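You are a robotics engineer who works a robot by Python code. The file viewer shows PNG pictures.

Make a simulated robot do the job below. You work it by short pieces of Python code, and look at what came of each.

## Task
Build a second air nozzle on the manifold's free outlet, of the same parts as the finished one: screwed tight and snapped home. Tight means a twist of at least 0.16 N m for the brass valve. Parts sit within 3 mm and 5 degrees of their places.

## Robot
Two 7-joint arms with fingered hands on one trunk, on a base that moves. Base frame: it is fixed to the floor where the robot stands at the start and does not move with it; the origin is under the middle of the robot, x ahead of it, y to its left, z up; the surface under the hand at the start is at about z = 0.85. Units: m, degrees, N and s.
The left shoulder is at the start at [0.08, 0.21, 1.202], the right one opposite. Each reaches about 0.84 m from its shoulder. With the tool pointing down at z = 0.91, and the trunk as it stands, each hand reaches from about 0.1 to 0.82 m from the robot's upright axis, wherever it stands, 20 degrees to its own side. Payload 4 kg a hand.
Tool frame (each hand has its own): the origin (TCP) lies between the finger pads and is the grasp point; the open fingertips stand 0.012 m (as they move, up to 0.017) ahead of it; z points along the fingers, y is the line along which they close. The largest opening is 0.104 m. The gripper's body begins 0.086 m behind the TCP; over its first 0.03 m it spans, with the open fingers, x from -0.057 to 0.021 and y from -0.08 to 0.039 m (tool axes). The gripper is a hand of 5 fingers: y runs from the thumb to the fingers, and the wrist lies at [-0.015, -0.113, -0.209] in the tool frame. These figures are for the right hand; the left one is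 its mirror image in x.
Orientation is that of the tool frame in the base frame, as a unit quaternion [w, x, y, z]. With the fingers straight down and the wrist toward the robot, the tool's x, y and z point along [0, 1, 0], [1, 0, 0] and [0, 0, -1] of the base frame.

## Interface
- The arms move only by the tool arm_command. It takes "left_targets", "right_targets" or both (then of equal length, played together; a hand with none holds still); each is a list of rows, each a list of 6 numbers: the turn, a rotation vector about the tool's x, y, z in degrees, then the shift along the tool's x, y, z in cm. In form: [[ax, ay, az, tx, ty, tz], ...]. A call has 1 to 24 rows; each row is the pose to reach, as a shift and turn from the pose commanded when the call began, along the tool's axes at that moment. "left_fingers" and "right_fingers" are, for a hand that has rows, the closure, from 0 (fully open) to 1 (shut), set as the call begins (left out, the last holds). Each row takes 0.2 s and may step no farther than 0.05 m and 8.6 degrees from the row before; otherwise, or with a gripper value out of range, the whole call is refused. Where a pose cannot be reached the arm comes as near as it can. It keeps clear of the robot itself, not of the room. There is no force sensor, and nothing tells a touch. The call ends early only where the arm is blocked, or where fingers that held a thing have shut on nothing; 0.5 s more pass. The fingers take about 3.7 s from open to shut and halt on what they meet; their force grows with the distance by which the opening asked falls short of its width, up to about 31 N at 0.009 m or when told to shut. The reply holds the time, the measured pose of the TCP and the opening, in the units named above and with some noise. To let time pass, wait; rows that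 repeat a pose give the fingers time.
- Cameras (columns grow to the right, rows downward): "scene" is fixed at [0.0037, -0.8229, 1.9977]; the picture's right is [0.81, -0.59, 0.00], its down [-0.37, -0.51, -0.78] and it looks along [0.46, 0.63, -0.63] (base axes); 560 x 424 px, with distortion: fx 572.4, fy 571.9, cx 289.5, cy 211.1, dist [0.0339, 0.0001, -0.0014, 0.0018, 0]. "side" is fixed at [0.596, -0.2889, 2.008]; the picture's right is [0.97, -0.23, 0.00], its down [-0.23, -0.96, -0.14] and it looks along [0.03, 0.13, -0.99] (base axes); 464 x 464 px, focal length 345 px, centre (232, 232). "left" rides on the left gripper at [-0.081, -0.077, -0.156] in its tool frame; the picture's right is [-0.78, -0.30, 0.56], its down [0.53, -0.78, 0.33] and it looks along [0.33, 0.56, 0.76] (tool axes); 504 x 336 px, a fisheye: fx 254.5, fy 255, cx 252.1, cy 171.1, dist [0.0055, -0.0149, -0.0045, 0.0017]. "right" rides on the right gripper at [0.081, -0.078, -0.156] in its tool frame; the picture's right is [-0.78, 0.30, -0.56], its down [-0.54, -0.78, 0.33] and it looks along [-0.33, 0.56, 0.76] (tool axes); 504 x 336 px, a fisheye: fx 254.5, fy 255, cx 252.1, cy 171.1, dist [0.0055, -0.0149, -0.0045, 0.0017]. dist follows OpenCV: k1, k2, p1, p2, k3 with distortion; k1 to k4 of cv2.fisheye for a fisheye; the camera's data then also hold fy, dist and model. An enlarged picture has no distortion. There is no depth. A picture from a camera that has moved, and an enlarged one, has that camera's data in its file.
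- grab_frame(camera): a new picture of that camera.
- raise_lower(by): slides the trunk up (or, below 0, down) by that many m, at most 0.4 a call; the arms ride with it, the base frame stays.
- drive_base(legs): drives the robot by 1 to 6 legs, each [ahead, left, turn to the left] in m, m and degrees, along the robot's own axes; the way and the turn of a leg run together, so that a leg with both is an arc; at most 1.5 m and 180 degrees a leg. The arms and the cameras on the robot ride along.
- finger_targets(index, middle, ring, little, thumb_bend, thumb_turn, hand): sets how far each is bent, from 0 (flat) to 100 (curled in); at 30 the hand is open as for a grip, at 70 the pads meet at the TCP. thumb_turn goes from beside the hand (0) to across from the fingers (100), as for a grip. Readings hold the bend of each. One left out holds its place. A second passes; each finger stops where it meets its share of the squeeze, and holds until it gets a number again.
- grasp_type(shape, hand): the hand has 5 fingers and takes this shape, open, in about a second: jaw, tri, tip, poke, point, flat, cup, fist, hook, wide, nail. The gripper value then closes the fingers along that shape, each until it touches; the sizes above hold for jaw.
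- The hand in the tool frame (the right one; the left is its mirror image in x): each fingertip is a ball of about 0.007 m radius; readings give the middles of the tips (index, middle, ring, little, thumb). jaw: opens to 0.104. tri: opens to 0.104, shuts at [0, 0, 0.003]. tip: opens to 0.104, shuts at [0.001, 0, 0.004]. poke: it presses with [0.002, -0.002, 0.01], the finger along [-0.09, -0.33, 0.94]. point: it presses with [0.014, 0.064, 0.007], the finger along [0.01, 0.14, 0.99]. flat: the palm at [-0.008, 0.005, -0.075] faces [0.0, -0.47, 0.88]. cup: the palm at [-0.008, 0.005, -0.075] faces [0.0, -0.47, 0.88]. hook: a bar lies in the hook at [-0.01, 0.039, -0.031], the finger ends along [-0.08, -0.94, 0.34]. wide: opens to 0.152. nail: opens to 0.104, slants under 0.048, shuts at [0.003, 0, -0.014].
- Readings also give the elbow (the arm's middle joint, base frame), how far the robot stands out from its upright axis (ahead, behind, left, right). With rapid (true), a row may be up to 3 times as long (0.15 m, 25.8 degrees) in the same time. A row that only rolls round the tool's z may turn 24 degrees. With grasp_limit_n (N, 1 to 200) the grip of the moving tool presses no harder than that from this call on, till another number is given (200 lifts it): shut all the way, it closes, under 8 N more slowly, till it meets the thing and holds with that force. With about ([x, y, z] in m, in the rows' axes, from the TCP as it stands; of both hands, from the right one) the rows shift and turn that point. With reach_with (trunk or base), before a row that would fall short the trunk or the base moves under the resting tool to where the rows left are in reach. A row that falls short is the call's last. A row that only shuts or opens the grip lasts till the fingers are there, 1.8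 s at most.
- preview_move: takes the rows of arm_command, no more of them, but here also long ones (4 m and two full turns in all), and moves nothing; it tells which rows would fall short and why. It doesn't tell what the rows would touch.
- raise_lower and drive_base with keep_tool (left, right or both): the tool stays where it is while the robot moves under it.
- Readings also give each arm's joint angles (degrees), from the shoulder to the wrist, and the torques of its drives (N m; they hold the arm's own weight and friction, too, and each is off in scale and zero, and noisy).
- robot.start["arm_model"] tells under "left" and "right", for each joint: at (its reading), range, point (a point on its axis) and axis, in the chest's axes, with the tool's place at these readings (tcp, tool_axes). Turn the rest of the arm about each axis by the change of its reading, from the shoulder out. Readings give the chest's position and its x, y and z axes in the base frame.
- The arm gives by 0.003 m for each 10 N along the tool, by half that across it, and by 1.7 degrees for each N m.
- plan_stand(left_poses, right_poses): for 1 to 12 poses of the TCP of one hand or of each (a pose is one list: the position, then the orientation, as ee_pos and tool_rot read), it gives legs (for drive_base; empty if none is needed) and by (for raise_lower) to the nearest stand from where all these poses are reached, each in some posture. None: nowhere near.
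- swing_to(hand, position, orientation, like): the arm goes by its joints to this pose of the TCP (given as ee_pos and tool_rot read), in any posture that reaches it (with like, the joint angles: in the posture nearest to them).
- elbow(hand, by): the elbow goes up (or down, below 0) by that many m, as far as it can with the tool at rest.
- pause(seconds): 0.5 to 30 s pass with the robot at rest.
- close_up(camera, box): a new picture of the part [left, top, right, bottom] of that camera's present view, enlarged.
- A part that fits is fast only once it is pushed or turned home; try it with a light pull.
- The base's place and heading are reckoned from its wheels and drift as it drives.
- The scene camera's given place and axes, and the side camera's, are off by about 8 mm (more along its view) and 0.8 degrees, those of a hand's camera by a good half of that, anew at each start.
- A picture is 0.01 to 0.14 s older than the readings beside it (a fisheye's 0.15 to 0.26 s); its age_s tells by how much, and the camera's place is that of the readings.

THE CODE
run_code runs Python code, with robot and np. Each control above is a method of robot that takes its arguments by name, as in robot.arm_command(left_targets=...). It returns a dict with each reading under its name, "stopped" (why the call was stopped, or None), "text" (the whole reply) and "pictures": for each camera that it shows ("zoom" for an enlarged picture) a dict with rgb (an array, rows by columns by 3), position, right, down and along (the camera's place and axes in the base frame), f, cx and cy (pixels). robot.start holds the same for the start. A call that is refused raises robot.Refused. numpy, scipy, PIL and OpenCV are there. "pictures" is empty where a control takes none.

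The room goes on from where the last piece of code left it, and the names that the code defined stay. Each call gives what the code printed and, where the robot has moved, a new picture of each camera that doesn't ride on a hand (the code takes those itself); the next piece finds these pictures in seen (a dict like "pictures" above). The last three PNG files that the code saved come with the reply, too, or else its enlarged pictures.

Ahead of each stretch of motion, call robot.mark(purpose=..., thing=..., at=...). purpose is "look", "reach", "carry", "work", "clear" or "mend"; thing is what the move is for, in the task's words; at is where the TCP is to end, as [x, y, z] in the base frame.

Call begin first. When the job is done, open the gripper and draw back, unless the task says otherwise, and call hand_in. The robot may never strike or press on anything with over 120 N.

Request:
begin()

```text
The code runs in /workdir/runs/start0.
t: 0.0
left_ee_pos: [0.541, 0.2204, 1.1721]
left_tool_rot: [-0.001, 0.707, 0.707, 0.001]
left_opening: 0.1036
left_shape: jaw
left_bend: [30.0, 30.0, 30.0, 30.0, 30.0, 97.0]
left_fingertips: [[-0.0057, 0.0573, 0.0035], [0.0112, 0.0592, 0.0047], [0.0279, 0.0612, 0.0008], [0.0428, 0.0568, -0.0195], [0.0006, -0.0587, 0.0017]]
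left_joint angles: [30.5, 79.4, -33.1, 91.6, 44.4, -115.4, 26.7]
left_joint torques: [-0.95, 12.26, 3.71, 1.97, -0.33, 1.01, -0.1]
left_elbow: [0.3282, 0.3666, 1.1293]
right_ee_pos: [0.4133, -0.5531, 1.1973]
right_tool_rot: [-0.002, 0.708, 0.706, 0.0]
right_opening: 0.1036
right_shape: jaw
right_bend: [30.0, 30.0, 30.0, 30.0, 30.0, 97.0]
right_fingertips: [[0.0058, 0.058, 0.0026], [-0.0111, 0.0583, 0.0036], [-0.0279, 0.0586, 0.0005], [-0.0428, 0.0572, -0.0192], [0.0002, -0.0595, 0.0016]]
right_joint angles: [85.8, 92.2, -44.7, 70.9, 86.5, -97.6, -14.6]
right_joint torques: [-0.69, 12.74, 4.43, 1.49, 0.24, 1.04, -0.11]
right_elbow: [0.0886, -0.5112, 1.1983]
trunk travel left (down, up): [-0.577, 0.263]
robot x, y, heading: [-0.0002, -0.0016, -0.1]
stands out: [0.617, 0.27, 0.44, 0.615]
chest position: [0.0024, -0.0009, 1.2007]
chest axes: [[1.0, 0.0, -0.0024], [0.0, 1.0, 0.0009], [0.0024, -0.0009, 1.0]]
at 0 s; pictures: scene, side
```

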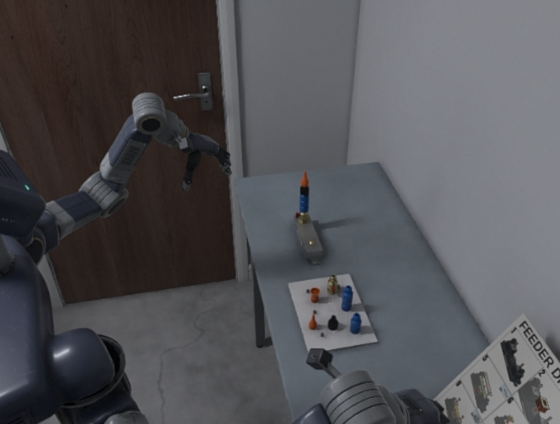

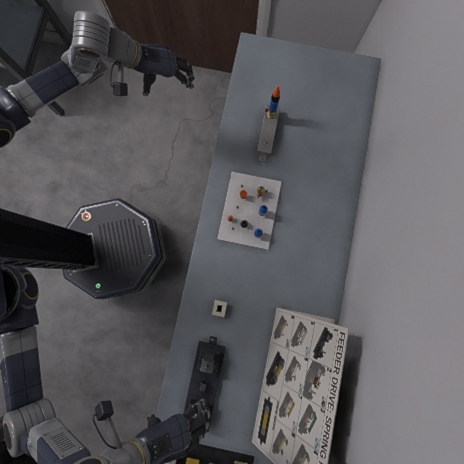

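```python
from PIL import Image
import json
def save(p,name,scale=1):
    im=Image.fromarray(np.asarray(p['rgb']).astype('uint8'))
    if scale!=1: im=im.resize((int(im.width*scale),int(im.height*scale)),Image.LANCZOS)
    im.save(name)
Z={}
for n,c,b in [('sc_man','scene',[270,160,350,270]),('sc_tray','scene',[280,260,385,355]),('si_tray','side',[210,165,295,255])]:
    r=robot.close_up(camera=c,box=b); Z[n]=r['pictures']['zoom']; save(Z[n],n+'.png')
    print(n,{k:v for k,v in Z[n].items() if k!='rgb'},Z[n]['rgb'].shape)
print(robot.start.keys())
print(robot.start['arm_model'])
```

```text
sc_man {'position': array([ 0.0037, -0.8229,  1.9977]), 'right': array([ 0.8073, -0.5901,  0.    ]), 'down': array([-0.3713, -0.5079, -0.7773]), 'along': array([ 0.4587,  0.6275, -0.6292]), 'f': 2184.4, 'cx': 201.9, 'cy': 195.0, 'age_s': 0.098} (420, 560, 3)
sc_tray {'position': array([ 0.0037, -0.8229,  1.9977]), 'right': array([ 0.8073, -0.5901,  0.    ]), 'down': array([-0.3713, -0.5079, -0.7773]), 'along': array([ 0.4587,  0.6275, -0.6292]), 'f': 2531.8, 'cx': 90.3, 'cy': -216.5, 'age_s': 0.098} (420, 560, 3)
si_tray {'position': array([ 0.596 , -0.2889,  2.008 ]), 'right': array([ 0.9734, -0.2291,  0.    ]), 'down': array([-0.2269, -0.9641, -0.1378]), 'along': array([ 0.0316,  0.1341, -0.9905]), 'f': 1780.3, 'cx': 126.3, 'cy': 345.4, 'age_s': 0.077} (464, 464, 3)
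dict_keys(['stopped', 'text', 't', 'left_ee_pos', 'left_tool_rot', 'left_opening', 'left_shape', 'left_bend', 'left_fingertips', 'left_joint angles', 'left_joint torques', 'left_elbow', 'right_ee_pos', 'right_tool_rot', 'right_opening', 'right_shape', 'right_bend', 'right_fingertips', 'right_joint angles', 'right_joint torques', 'right_elbow', 'trunk travel left (down, up)', 'robot x, y, heading', 'stands out', 'chest position', 'chest axes', 'pictures', 'arm_model'])
{'left': {'at': [30.54, 79.37, -33.07, 91.62, 44.42, -115.4, 26.65], 'range': [[-107.0, 107.0], [-66.0, 124.0], [-147.0, 147.0], [2.0, 147.0], [-164.0, 164.0], [-115.0, 115.0], [-172.0, 172.0]], 'point': [[0.077, 0.2112, 0.0701], [0.0772, 0.2111, 0.0001], [0.1534, 0.256, -0.0164], [0.3231, 0.3687, -0.0713], [0.3428, 0.3201, 0.0115], [0.4212, 0.2376, 0.1808], [0.4635, 0.2375, 0.125]], 'axis': [[-0.0024, 0.0009, 1.0], [0.5081, -0.8613, 0.002], [-0.8469, -0.4992, 0.183], [0.3404, -0.7735, -0.5347], [-0.3844, 0.4045, -0.8298], [-0.3575, -0.894, -0.2702], [-0.6039, 0.0007, 0.797]], 'slides': [False, False, False, False, False, False, False], 'tcp': [0.5353, 0.2224, -0.0281], 'tool_axes': [[0.0, 1.0, -0.0008], [1.0, 0.0, 0.0027], [0.0027, -0.0008, -1.0]]}, 'right': {'at': [85.83, 92.18, -44.7, 70.94, 86.53, -97.65, -14.6], 'range': [[-107.0, 107.0], [-66.0, 124.0], [-147.0, 147.0], [2.0, 147.0], [-164.0, 164.0], [-115.0, 115.0], [-172.0, 172.0]], 'point': [[0.077, -0.2088, 0.0705], [0.0772, -0.2089, 0.0005], [0.0837, -0.2986, 0.004], [0.085, -0.5095, -0.002], [0.1538, -0.5142, 0.0677], [0.2932, -0.5654, 0.2076], [0.3355, -0.5654, 0.1518]], 'axis': [[0.0024, -0.0009, -1.0], [-0.9973, -0.0728, -0.0023], [0.0727, -0.9966, 0.0392], [-0.7126, -0.0244, 0.7012], [0.6833, -0.2509, 0.6857], [-0.2021, -0.9674, -0.1526], [0.6045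, -0.0006, -0.7966]], 'slides': [False, False, False, False, False, False, False], 'tcp': [0.4073, -0.5505, -0.0012], 'tool_axes': [[0.0014, 1.0, 0.0003], [1.0, -0.0014, 0.0033], [0.0033, 0.0003, -1.0]]}}
at 0 s; pictures: sc_man.png, sc_tray.png, si_tray.png
```

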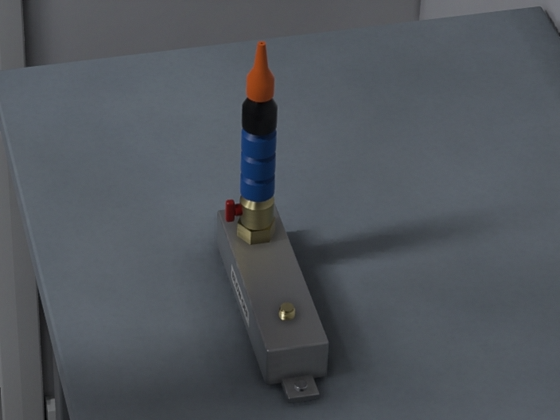

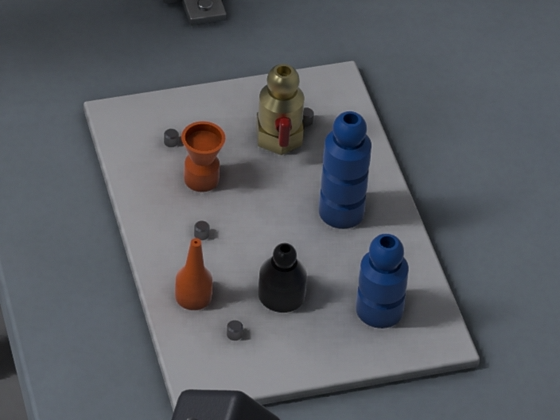

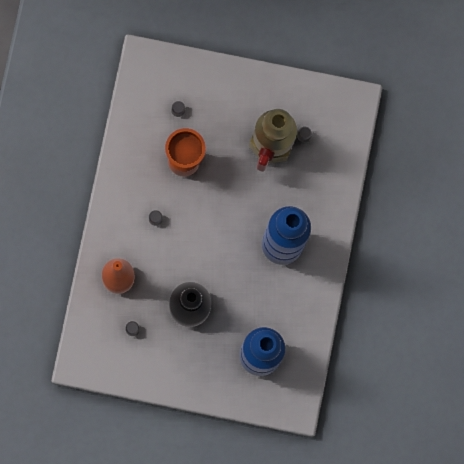

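```python
for n,c,b in [('sc_noz','scene',[275,165,335,230]),('sc_out','scene',[285,215,345,270]),('si_man','side',[230,80,310,170])]:
    r=robot.close_up(camera=c,box=b); Z[n]=r['pictures']['zoom']; save(Z[n],n+'.png',2)
    print(n,{k:v for k,v in Z[n].items() if k!='rgb'},Z[n]['rgb'].shape)
```

```text
sc_noz {'position': array([ 0.0037, -0.8229,  1.9977]), 'right': array([ 0.8073, -0.5901,  0.    ]), 'down': array([-0.3713, -0.5079, -0.7773]), 'along': array([ 0.4587,  0.6275, -0.6292]), 'f': 3693.9, 'cx': 180.1, 'cy': 297.6, 'age_s': 0.098} (420, 560, 3)
sc_out {'position': array([ 0.0037, -0.8229,  1.9977]), 'right': array([ 0.8073, -0.5901,  0.    ]), 'down': array([-0.3713, -0.5079, -0.7773]), 'along': array([ 0.4587,  0.6275, -0.6292]), 'f': 4372.0, 'cx': 85.2, 'cy': -30.2, 'age_s': 0.098} (420, 560, 3)
si_man {'position': array([ 0.596 , -0.2889,  2.008 ]), 'right': array([ 0.9734, -0.2291,  0.    ]), 'down': array([-0.2269, -0.9641, -0.1378]), 'along': array([ 0.0316,  0.1341, -0.9905]), 'f': 1780.3, 'cx': 36.1, 'cy': 783.6, 'age_s': 0.077} (464, 464, 3)
at 0 s; pictures: sc_noz.png, sc_out.png, si_man.png
```

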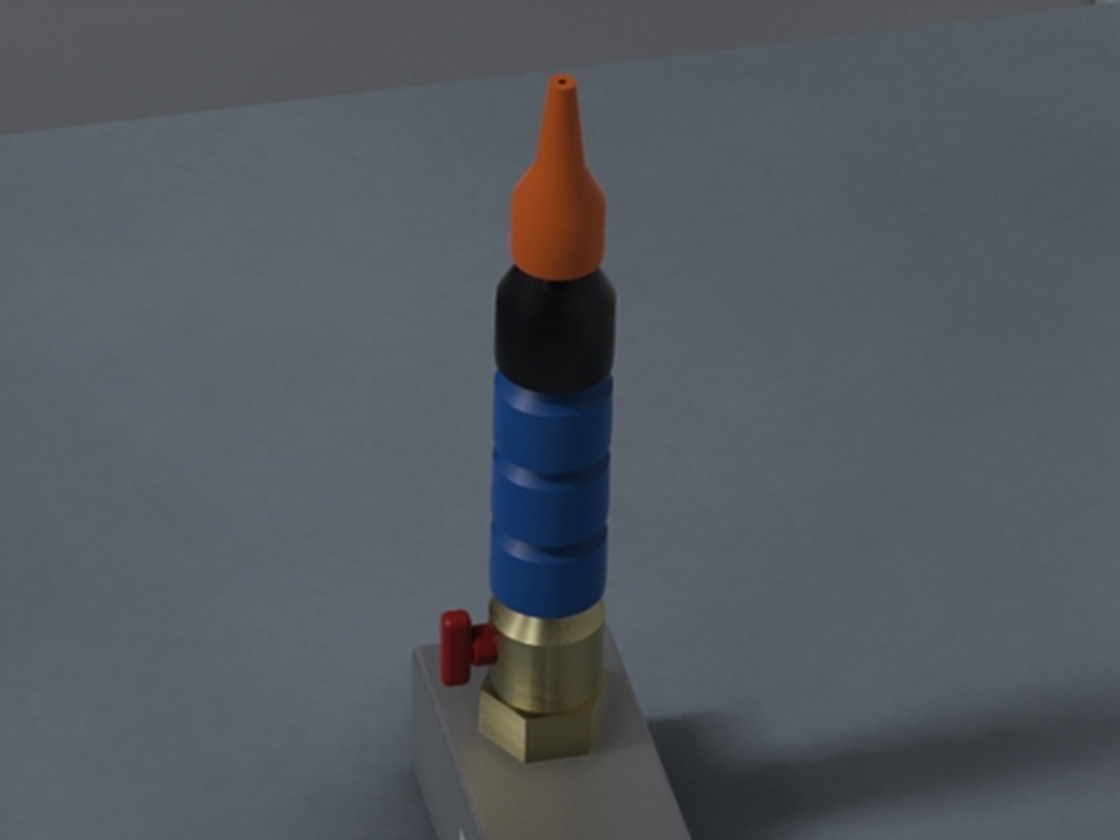

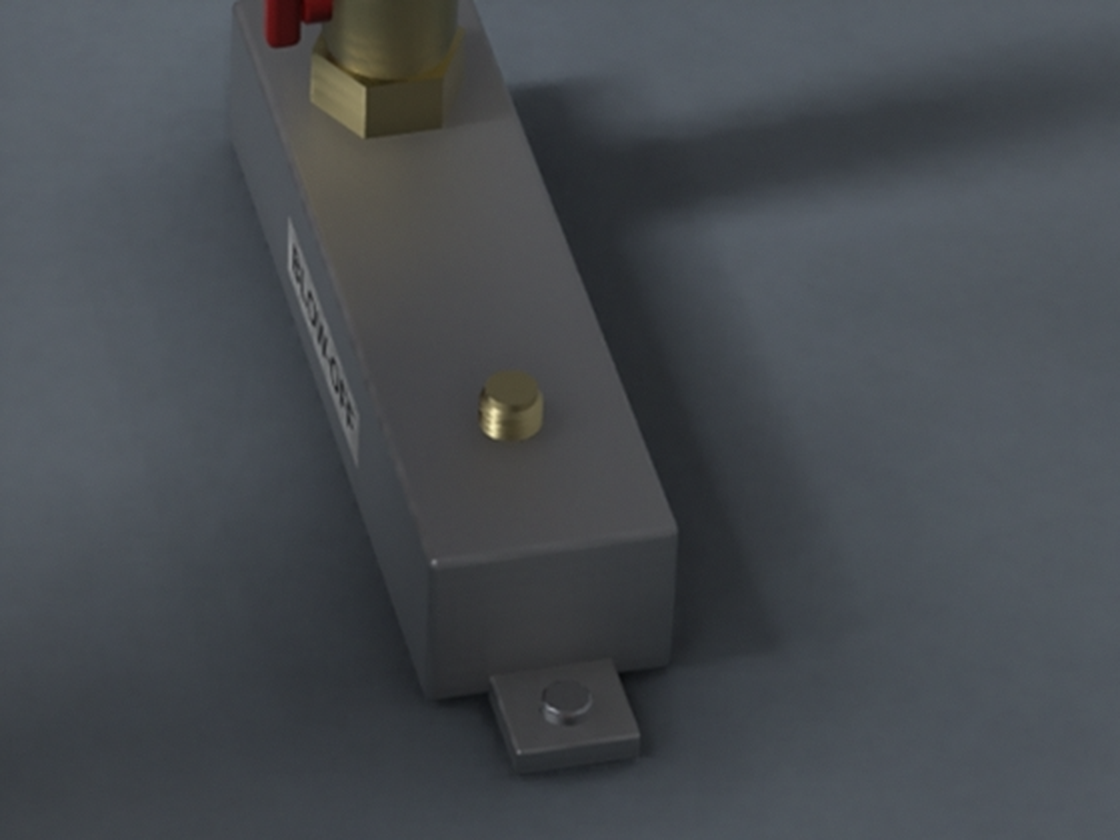

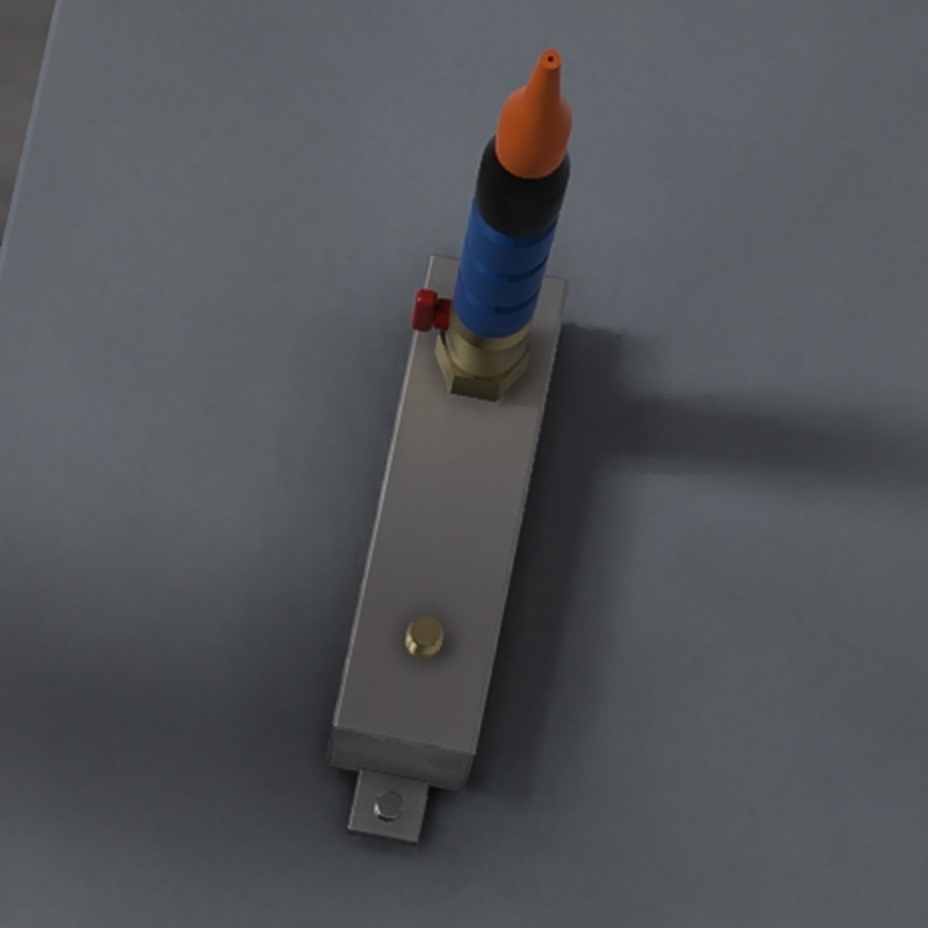

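```python
for n,c,b in [('sc_val','scene',[315,268,365,315]),('sc_sm','scene',[298,300,368,345]),('si_t2','side',[222,175,277,245])]:
    r=robot.close_up(camera=c,box=b); Z[n]=r['pictures']['zoom']; save(Z[n],n+'.png',2)
    print(n,{k:v for k,v in Z[n].items() if k!='rgb'},Z[n]['rgb'].shape)
```

```text
sc_val {'position': array([ 0.0037, -0.8229,  1.9977]), 'right': array([ 0.8073, -0.5901,  0.    ]), 'down': array([-0.3713, -0.5079, -0.7773]), 'along': array([ 0.4587,  0.6275, -0.6292]), 'f': 5112.1, 'cx': -170.5, 'cy': -508.1, 'age_s': 0.098} (420, 560, 3)
sc_sm {'position': array([ 0.0037, -0.8229,  1.9977]), 'right': array([ 0.8073, -0.5901,  0.    ]), 'down': array([-0.3713, -0.5079, -0.7773]), 'along': array([ 0.4587,  0.6275, -0.6292]), 'f': 4589.5, 'cx': -67.9, 'cy': -683.1, 'age_s': 0.098} (420, 560, 3)
si_t2 {'position': array([ 0.596 , -0.2889,  2.008 ]), 'right': array([ 0.9734, -0.2291,  0.    ]), 'down': array([-0.2269, -0.9641, -0.1378]), 'along': array([ 0.0316,  0.1341, -0.9905]), 'f': 2288.9, 'cx': 116.0, 'cy': 377.8, 'age_s': 0.077} (464, 464, 3)
at 0 s; pictures: sc_val.png, sc_sm.png, si_t2.png
```

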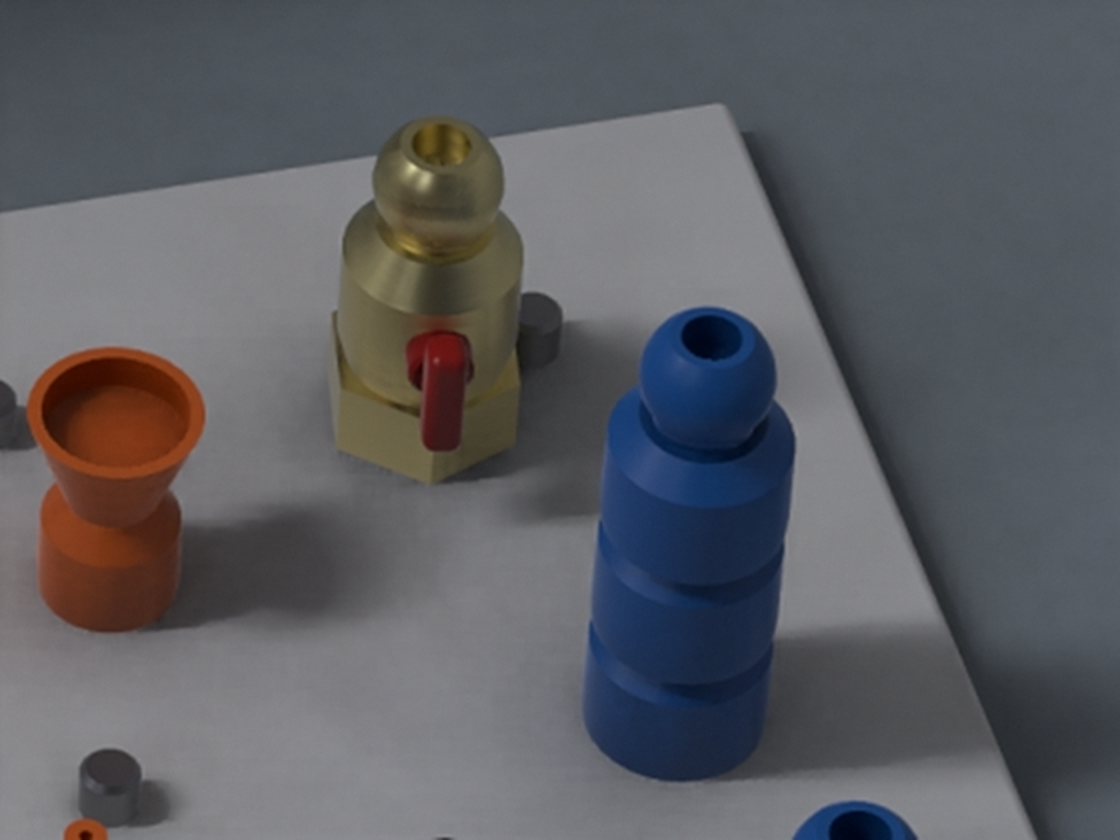

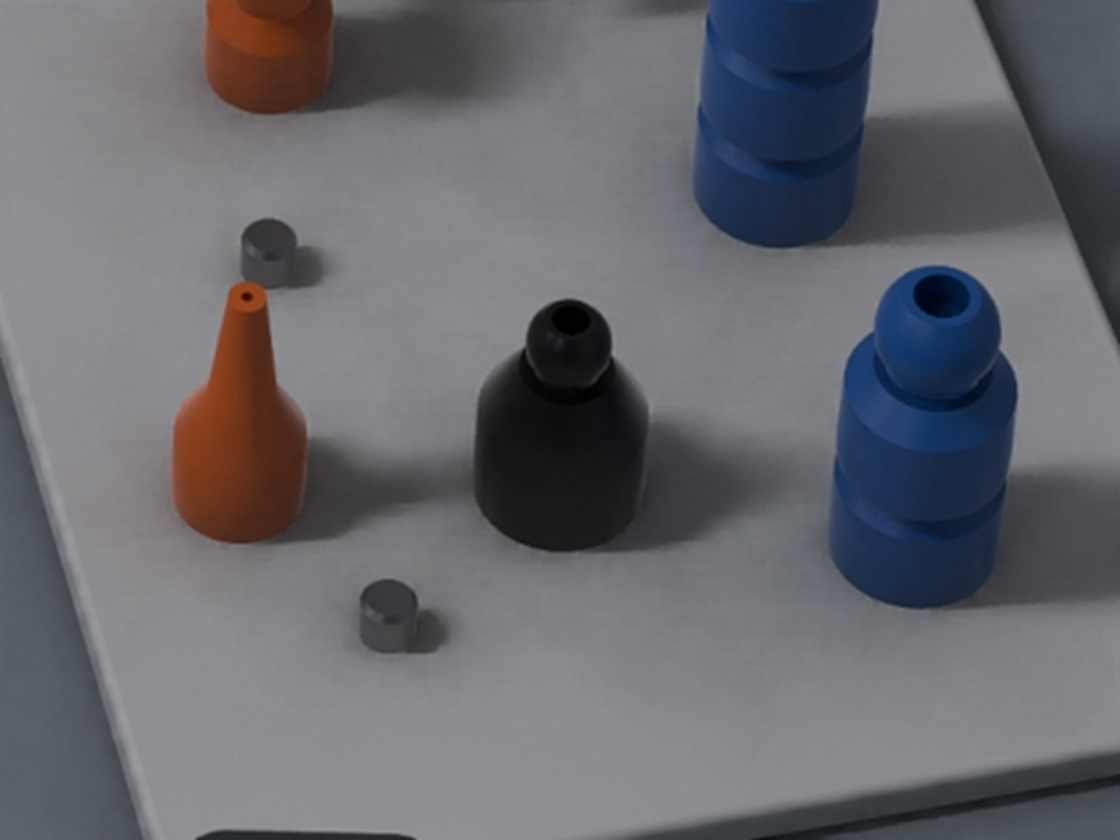

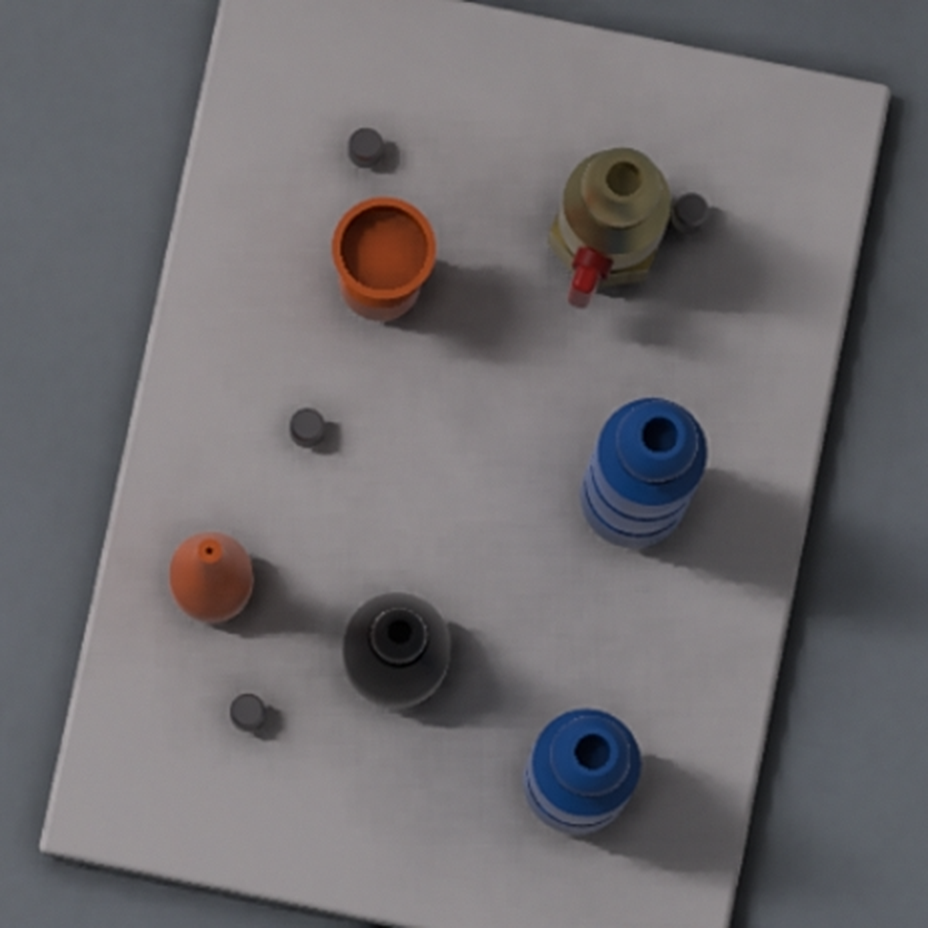

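```python
for c in ['left','right']:
    r=robot.grab_frame(camera=c); Z[c+'0']=r['pictures'][c]; save(Z[c+'0'],c+'0.png',2)
    print({k:v for k,v in Z[c+'0'].items() if k!='rgb'})
print(r['text'])
```

```text
{'position': array([0.464 , 0.1391, 1.3273]), 'right': array([-0.2974, -0.7758, -0.5565]), 'down': array([-0.7774,  0.5351, -0.3305]), 'along': array([ 0.5542,  0.3344, -0.7623]), 'f': 254.5, 'cx': 252.1, 'cy': 171.1, 'fy': 255.0, 'dist': array([ 0.0055, -0.0149, -0.0045,  0.0017]), 'model': 'fisheye', 'age_s': 0.233}
{'position': array([ 0.3382, -0.4712,  1.3552]), 'right': array([ 0.2957, -0.7781,  0.5541]), 'down': array([-0.7784, -0.5326, -0.3324]), 'along': array([ 0.5537, -0.3331, -0.7632]), 'f': 254.5, 'cx': 252.1, 'cy': 171.1, 'fy': 255.0, 'dist': array([ 0.0055, -0.0149, -0.0045,  0.0017]), 'model': 'fisheye', 'age_s': 0.251}
taken
at 0 s; pictures: left0.png, right0.png
```

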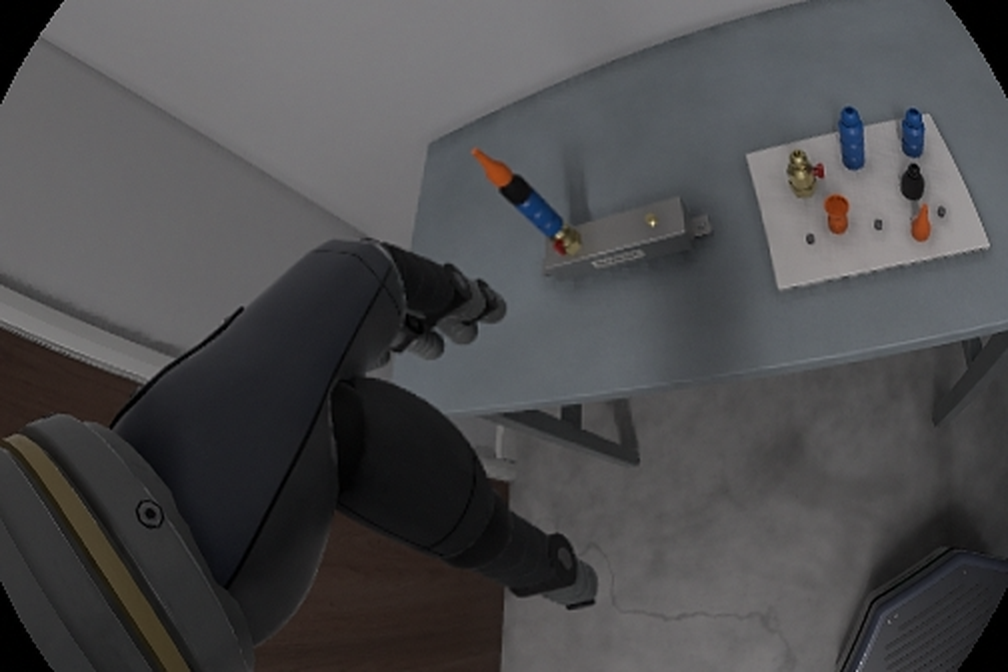

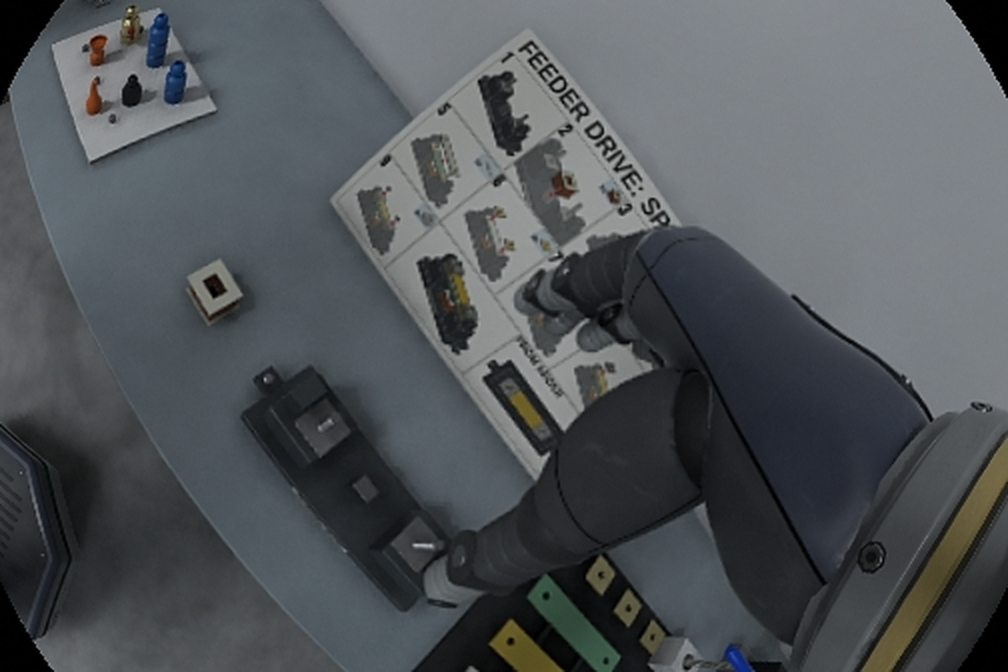

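```python
for n,c,b in [('l_tray','left',[365,40,500,150]),('l_man','left',[225,60,365,150]),('r_tray','right',[15,0,120,90])]:
    r=robot.close_up(camera=c,box=b); Z[n]=r['pictures']['zoom']; save(Z[n],n+'.png',2)
    print(n,{k:v for k,v in Z[n].items() if k!='rgb'},Z[n]['rgb'].shape)
```

```text
l_tray {'position': array([0.464 , 0.1391, 1.3273]), 'right': array([-0.2974, -0.7758, -0.5565]), 'down': array([-0.7774,  0.5351, -0.3305]), 'along': array([ 0.5542,  0.3344, -0.7623]), 'f': 245.2, 'cx': -21.9, 'cy': 525.5, 'age_s': 0.233} (504, 504, 3)
l_man {'position': array([0.464 , 0.1391, 1.3273]), 'right': array([-0.2974, -0.7758, -0.5565]), 'down': array([-0.7774,  0.5351, -0.3305]), 'along': array([ 0.5542,  0.3344, -0.7623]), 'f': 805.3, 'cx': 91.9, 'cy': 487.6, 'age_s': 0.233} (504, 504, 3)
r_tray {'position': array([ 0.3382, -0.4712,  1.3552]), 'right': array([ 0.2957, -0.7781,  0.5541]), 'down': array([-0.7784, -0.5326, -0.3324]), 'along': array([ 0.5537, -0.3331, -0.7632]), 'f': 283.1, 'cx': 607.0, 'cy': 607.0, 'age_s': 0.251} (504, 504, 3)
at 0 s; pictures: l_tray.png, l_man.png, r_tray.png
```

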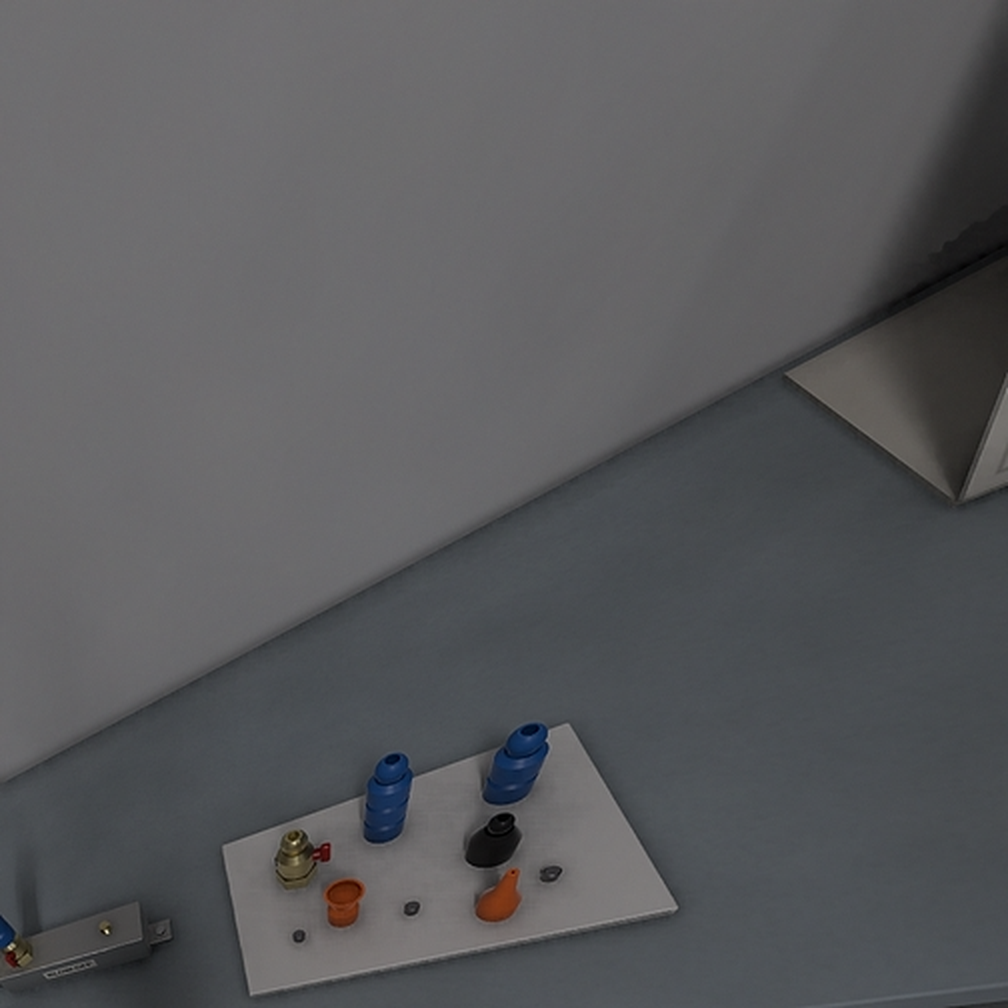

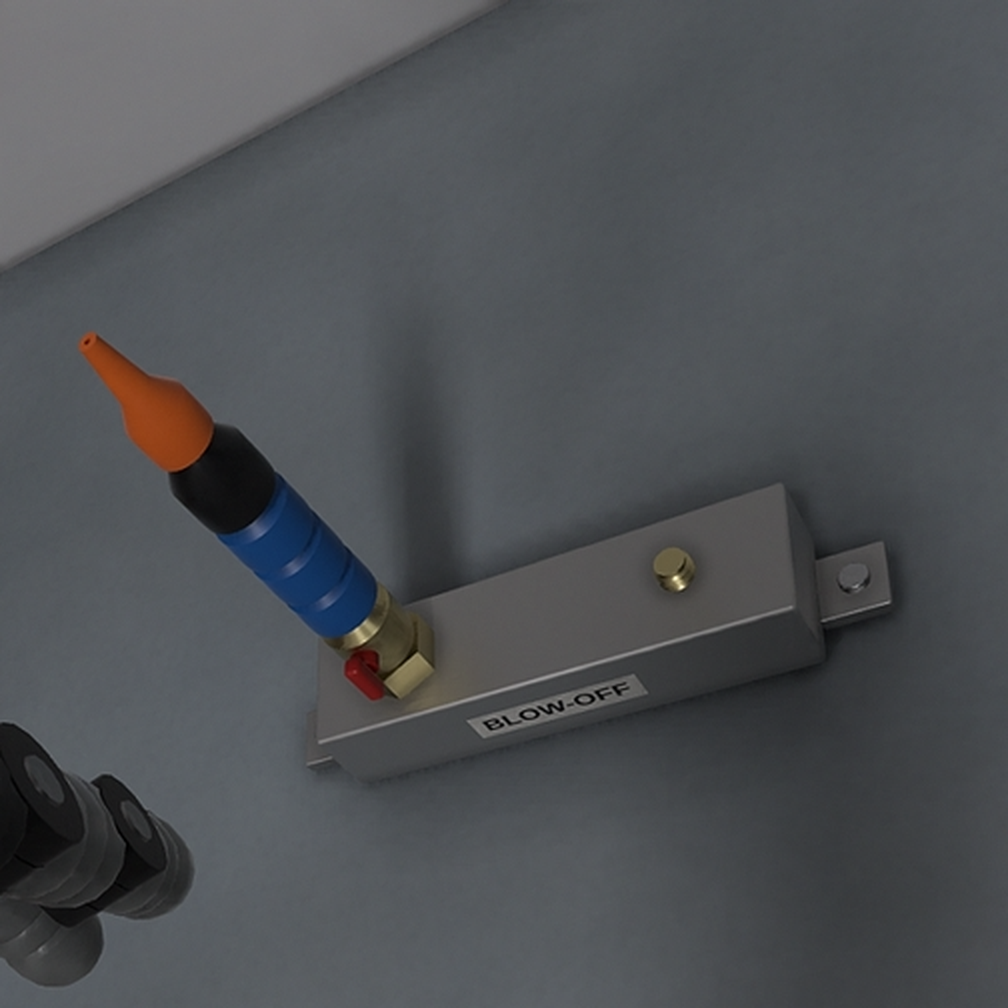

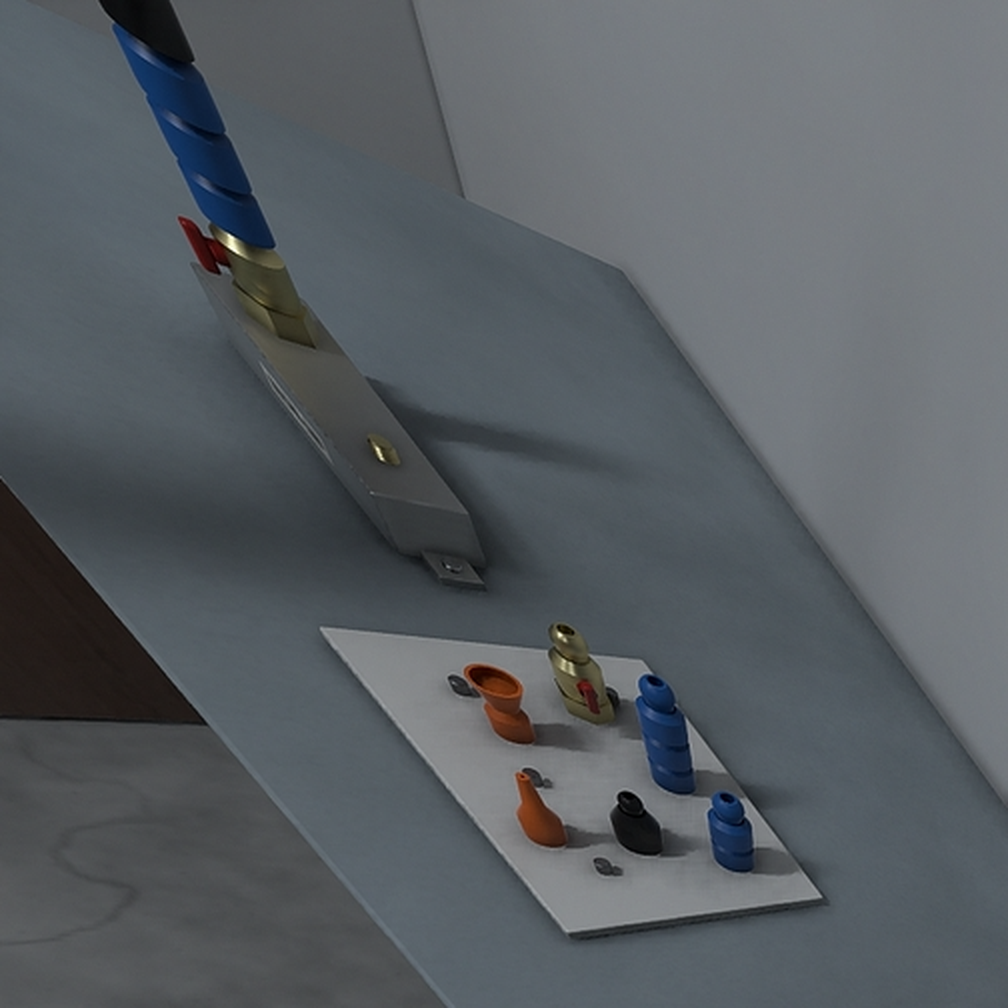

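```python
from scipy.spatial.transform import Rotation as Rot
from scipy.optimize import least_squares
np.set_printoptions(precision=4,suppress=True,linewidth=150)
def camR(p): 
    M=np.array([p['right'],p['down'],p['along']]).T
    u,s,vt=np.linalg.svd(M); return u@vt
def h(x,y,s=2): return ((x+.5)/s-.5,(y+.5)/s-.5)
obs={
'stud':[('sc_out',h(511,388)),('si_man',h(426,632)),('l_man',h(671,562)),('r_tray',h(378,442))],
'ftip':[('sc_noz',h(562,81)),('si_man',h(550,59)),('l_man',h(88,342))],
'valve':[('sc_val',h(441,143)),('si_t2',h(623,178)),('l_tray',h(296,836)),('r_tray',h(565,630))],
'blue3':[('sc_val',h(712,337)),('si_t2',h(659,435)),('l_tray',h(395,761)),('r_tray',h(655,681))],
'blue2':[('sc_sm',h(941,295)),('si_t2',h(592,752)),('l_tray',h(530,731)),('r_tray',h(726,799))],
'black':[('sc_sm',h(570,318)),('si_t2',h(399,631)),('l_tray',h(504,819)),('r_tray',h(627,796))],
'orange':[('sc_sm',h(246,297)),('si_t2',h(209,550)),('l_tray',h(514,872)),('r_tray',h(522,776))],
'tpp':[('sc_val',h(722,104)),('si_t2',h(888,87)),('l_tray',h(222,845)),('r_tray',h(645,660))],
'tmp':[('l_tray',h(250,993)),('r_tray',h(320,628)),('sc_tray',(84,102)),('si_tray',(127,36))],
'tmm':[('si_t2',h(41,849)),('l_tray',h(678,908)),('r_tray',h(569,933))],
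'tpm':[('l_tray',h(569,724)),('r_tray',h(824,898)),('sc_tray',(479,361)),('si_tray',(315,434))],
'mmm':[('sc_out',h(433,563)),('si_man',h(335,727)),('l_man',h(794,607)),('r_tray',h(372,492))],
'mpm':[('sc_out',h(675,528)),('si_man',h(476,752)),('l_man',h(781,484)),('r_tray',h(468,513))],
'mmp':[('si_man',h(431,257)),('l_man',h(319,742)),('sc_noz',h(414,650))],
'bolt':[('sc_out',h(567,697)),('si_man',h(389,803)),('l_man',h(854,575))],
}
def camof(n): return {'sc':0,'si':1,'l':2,'r':3}[n.split('_')[0]]
def proj(p,X,d=np.zeros(6)):
    R=Rot.from_rotvec(d[3:]).as_matrix()@camR(p); c=p['position']+d[:3]
    v=(np.asarray(X)-c)@R
    return np.stack([p['f']*v[...,0]/v[...,2]+p['cx'],p['f']*v[...,1]/v[...,2]+p['cy']],-1)
def ray(p,uv,d=np.zeros(6)):
    R=Rot.from_rotvec(d[3:]).as_matrix()@camR(p); c=p['position']+d[:3]
    v=R@np.array([(uv[0]-p['cx'])/p['f'],(uv[1]-p['cy'])/p['f'],1]); return c,v/np.linalg.norm(v)
def tri(rays):
    A=np.zeros((3,3));b=np.zeros(3)
    for c,v in rays:
        M=np.eye(3)-np.outer(v,v);A+=M;b+=M@c
    return np.linalg.solve(A,b)
names=list(obs)
X0=np.array([tri([ray(Z[n],uv) for n,uv in obs[k]]) for k in names])
sig=np.array([[.006]*3+[np.radians(.5)]*3]*2+[[.003]*3+[np.radians(.3)]*3]*2)
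def res(x):
    D=x[:24].reshape(4,6);X=x[24:].reshape(-1,3);r=[(D/sig).ravel()]
    for k,Xk in zip(names,X):
        for n,uv in obs[k]:
            r.append((proj(Z[n],Xk,D[camof(n)])-uv)/0.8)
    return np.concatenate(r)
s=least_squares(res,np.r_[np.zeros(24),X0.ravel()])
D=s.x[:24].reshape(4,6);P=dict(zip(names,s.x[24:].reshape(-1,3)))
print(D[:,:3],np.degrees(D[:,3:]),np.sqrt(np.mean(s.fun[24:]**2)))
for k,x0 in zip(names,X0): print(k,P[k],x0)
```

```text
[[ 0.0078  0.0106 -0.0051]
 [ 0.0001 -0.0033  0.0065]
 [-0.0007  0.0025  0.0033]
 [-0.0013 -0.0043 -0.0037]] [[-0.2789 -0.7025 -0.3845]
 [-0.4366  0.2528  0.7193]
 [ 0.3906 -0.1904  0.2048]
 [-0.4288  0.3488 -0.3838]] 0.4952231859517517
stud [0.8044 0.1267 0.8995] [0.796  0.1278 0.9072]
ftip [0.8451 0.2186 1.0723] [0.8425 0.2224 1.0675]
valve [ 0.7488 -0.0335  0.9197] [ 0.7415 -0.0301  0.9258]
blue3 [ 0.7398 -0.1017  0.9421] [ 0.733  -0.0972  0.9472]
blue2 [ 0.7091 -0.1698  0.921 ] [ 0.7031 -0.1644  0.9251]
black [ 0.6715 -0.1284  0.9026] [ 0.6658 -0.1231  0.9069]
orange [ 0.63   -0.0998  0.909 ] [ 0.6252 -0.0948  0.9137]
tpp [ 0.8292 -0.0113  0.8626] [ 0.8211 -0.0087  0.8707]
tmp [0.6713 0.0592 0.8621] [0.6658 0.0627 0.8683]
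tmm [ 0.5736 -0.1575  0.8624] [ 0.5742 -0.1509  0.8761]
tpm [ 0.7322 -0.2284  0.861 ] [ 0.7256 -0.223   0.8667]
mmm [0.7697 0.1053 0.8899] [0.762  0.1068 0.8979]
mpm [0.8125 0.0868 0.8894] [0.8041 0.0883 0.8974]
mmp [0.8379 0.2575 0.8899] [0.8362 0.263  0.8821]
bolt [0.7855 0.0839 0.8636] [0.7804 0.0874 0.8601]
at 0 s; pictures: none, as the robot has not moved
```

```python
S0=robot.start
def onz(p,uv,z,d=np.zeros(6)):
    c,v=ray(p,uv,d); return c+v*(z-c[2])/v[2]
ps=S0['pictures']['side']
for uv,z in [((240,33),.856),((160,410),.856),((380,58),.856),((165,262),.25),((165,262),.1),((219,309),.88),((276,308),.9)]:
    print(uv,onz(ps,uv,z,D[1]))
AM=S0['arm_model']
def fk(hand,q,full=False):
    m=AM[hand];R=np.eye(3);t=np.zeros(3);pts=[];axs=[]
    for i in range(7):
        a=np.array(m['axis'][i]);a=a/np.linalg.norm(a);p=np.array(m['point'][i])
        pts.append(R@p+t);axs.append(R@a)
        Ri=Rot.from_rotvec(a*np.radians(q[i]-m['at'][i])).as_matrix()
        t=R@(p-Ri@p)+t;R=R@Ri
    pos=R@np.array(m['tcp'])+t;Rt=R@np.array(m['tool_axes']).T
    return (pos,Rt,np.array(pts),np.array(axs)) if full else (pos,Rt)
def Rdown(yaw):
    return Rot.from_euler('z',yaw,degrees=True).as_matrix()@np.array([[0,1,0],[1,0,0],[0,0,-1.]]).T
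def ik(hand,pos,R,q0,margin=4,it=60):
    rg=np.array(AM[hand]['range']);q=np.array(q0,float);lo=rg[:,0]+margin;hi=rg[:,1]-margin
    mid=rg.mean(1);half=(rg[:,1]-rg[:,0])/2
    for k in range(it):
        p,Rt,pts,axs=fk(hand,q,True)
        e=np.r_[pos-p,0.3*Rot.from_matrix(R@Rt.T).as_rotvec()]
        J=np.r_[np.cross(axs,p-pts).T,0.3*axs.T]
        Ji=J.T@np.linalg.inv(J@J.T+1e-4*np.eye(6))
        u=(q-mid)/half
        dq=Ji@e+((np.eye(7)-Ji@J)@(-0.3*u**7) if k<it-12 else 0)
        dq*=min(1,0.3/(np.abs(dq).max()+1e-9))
        q=np.clip(q+np.degrees(dq),lo,hi)
    p,Rt=fk(hand,q)
    return q,np.linalg.norm(np.r_[pos-p,0.3*Rot.from_matrix(R@Rt.T).as_rotvec()])
import time
t=time.time()
for zc in (-0.28,-0.38):
  for x in (0.4,0.5,0.6):
    for y in (-0.25,-0.1,0.05):
        ok=[]
        q0,e=ik('right',np.array([x,y,zc]),Rdown(45),[30,70,-30,90,45,-80,20])
        for sg in (1,-1):
            q=q0;last=None
            for yaw in range(45,45+sg*170,sg*10):
                q,e=ik('right',np.array([x,y,zc]),Rdown(yaw),q,it=25)
                if e>0.001:break
                last=yaw
            ok.append(last)
        print(zc,x,y,ok,q0.round(0))
print(time.time()-t)
```

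```text
(240, 33) [0.8137 0.5665 0.856 ]
(160, 410) [ 0.2795 -0.6502  0.856 ]
(380, 58) [1.2862 0.3595 0.856 ]
(165, 262) [ 0.2747 -0.1427  0.25  ]
(165, 262) [ 0.2474 -0.13    0.1   ]
(219, 309) [ 0.5302 -0.382   0.88  ]
(276, 308) [ 0.7081 -0.4165  0.9   ]
-0.28 0.4 -0.25 [205, -95] [ 84.  42. -74. 114.  67. -86. -29.]
-0.28 0.4 -0.1 [205, -75] [ 59.  43. -81. 120.  48. -81.   2.]
-0.28 0.4 0.05 [205, -85] [ 21.  50. -77. 110.  35. -80.  29.]
-0.28 0.5 -0.25 [165, -115] [ 63.  52. -65.  93.  68. -79. -29.]
-0.28 0.5 -0.1 [175, -115] [ 43.  49. -67.  99.  53. -76.  -6.]
-0.28 0.5 0.05 [165, -95] [ 15.  54. -65.  90.  42. -74.  14.]
-0.28 0.6 -0.25 [105, -115] [ 43.  59. -54.  67.  68. -75. -37.]
-0.28 0.6 -0.1 [115, -105] [ 28.  57. -56.  73.  57. -71. -17.]
-0.28 0.6 0.05 [105, -65] [  6.  61. -56.  64.  49. -66.  -1.]
-0.38 0.4 -0.25 [205, -75] [ 68.   9. -45. 105.  40. -94. -59.]
-0.38 0.4 -0.1 [205, -95] [ 56.   1. -60. 111.  24. -82. -37.]
-0.38 0.4 0.05 [205, -115] [ 24.  23. -72. 101.  17. -71.   9.]
-0.38 0.5 -0.25 [175, -115] [ 59.  33. -57.  85.  54. -77. -45.]
-0.38 0.5 -0.1 [195, -115] [ 41.  30. -62.  91.  41. -70. -21.]
-0.38 0.5 0.05 [145, -95] [ 14.  39. -63.  82.  32. -63.   5.]
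-0.38 0.6 -0.25 [95, -115] [ 40.  48. -50.  59.  61. -68. -48.]
-0.38 0.6 -0.1 [105, -95] [ 25.  46. -54.  65.  51. -62. -26.]
-0.38 0.6 0.05 [95, -55] [  4.  52. -55.  55.  45. -54.  -7.]
3.158569574356079
at 0 s; pictures: none, as the robot has not moved
```

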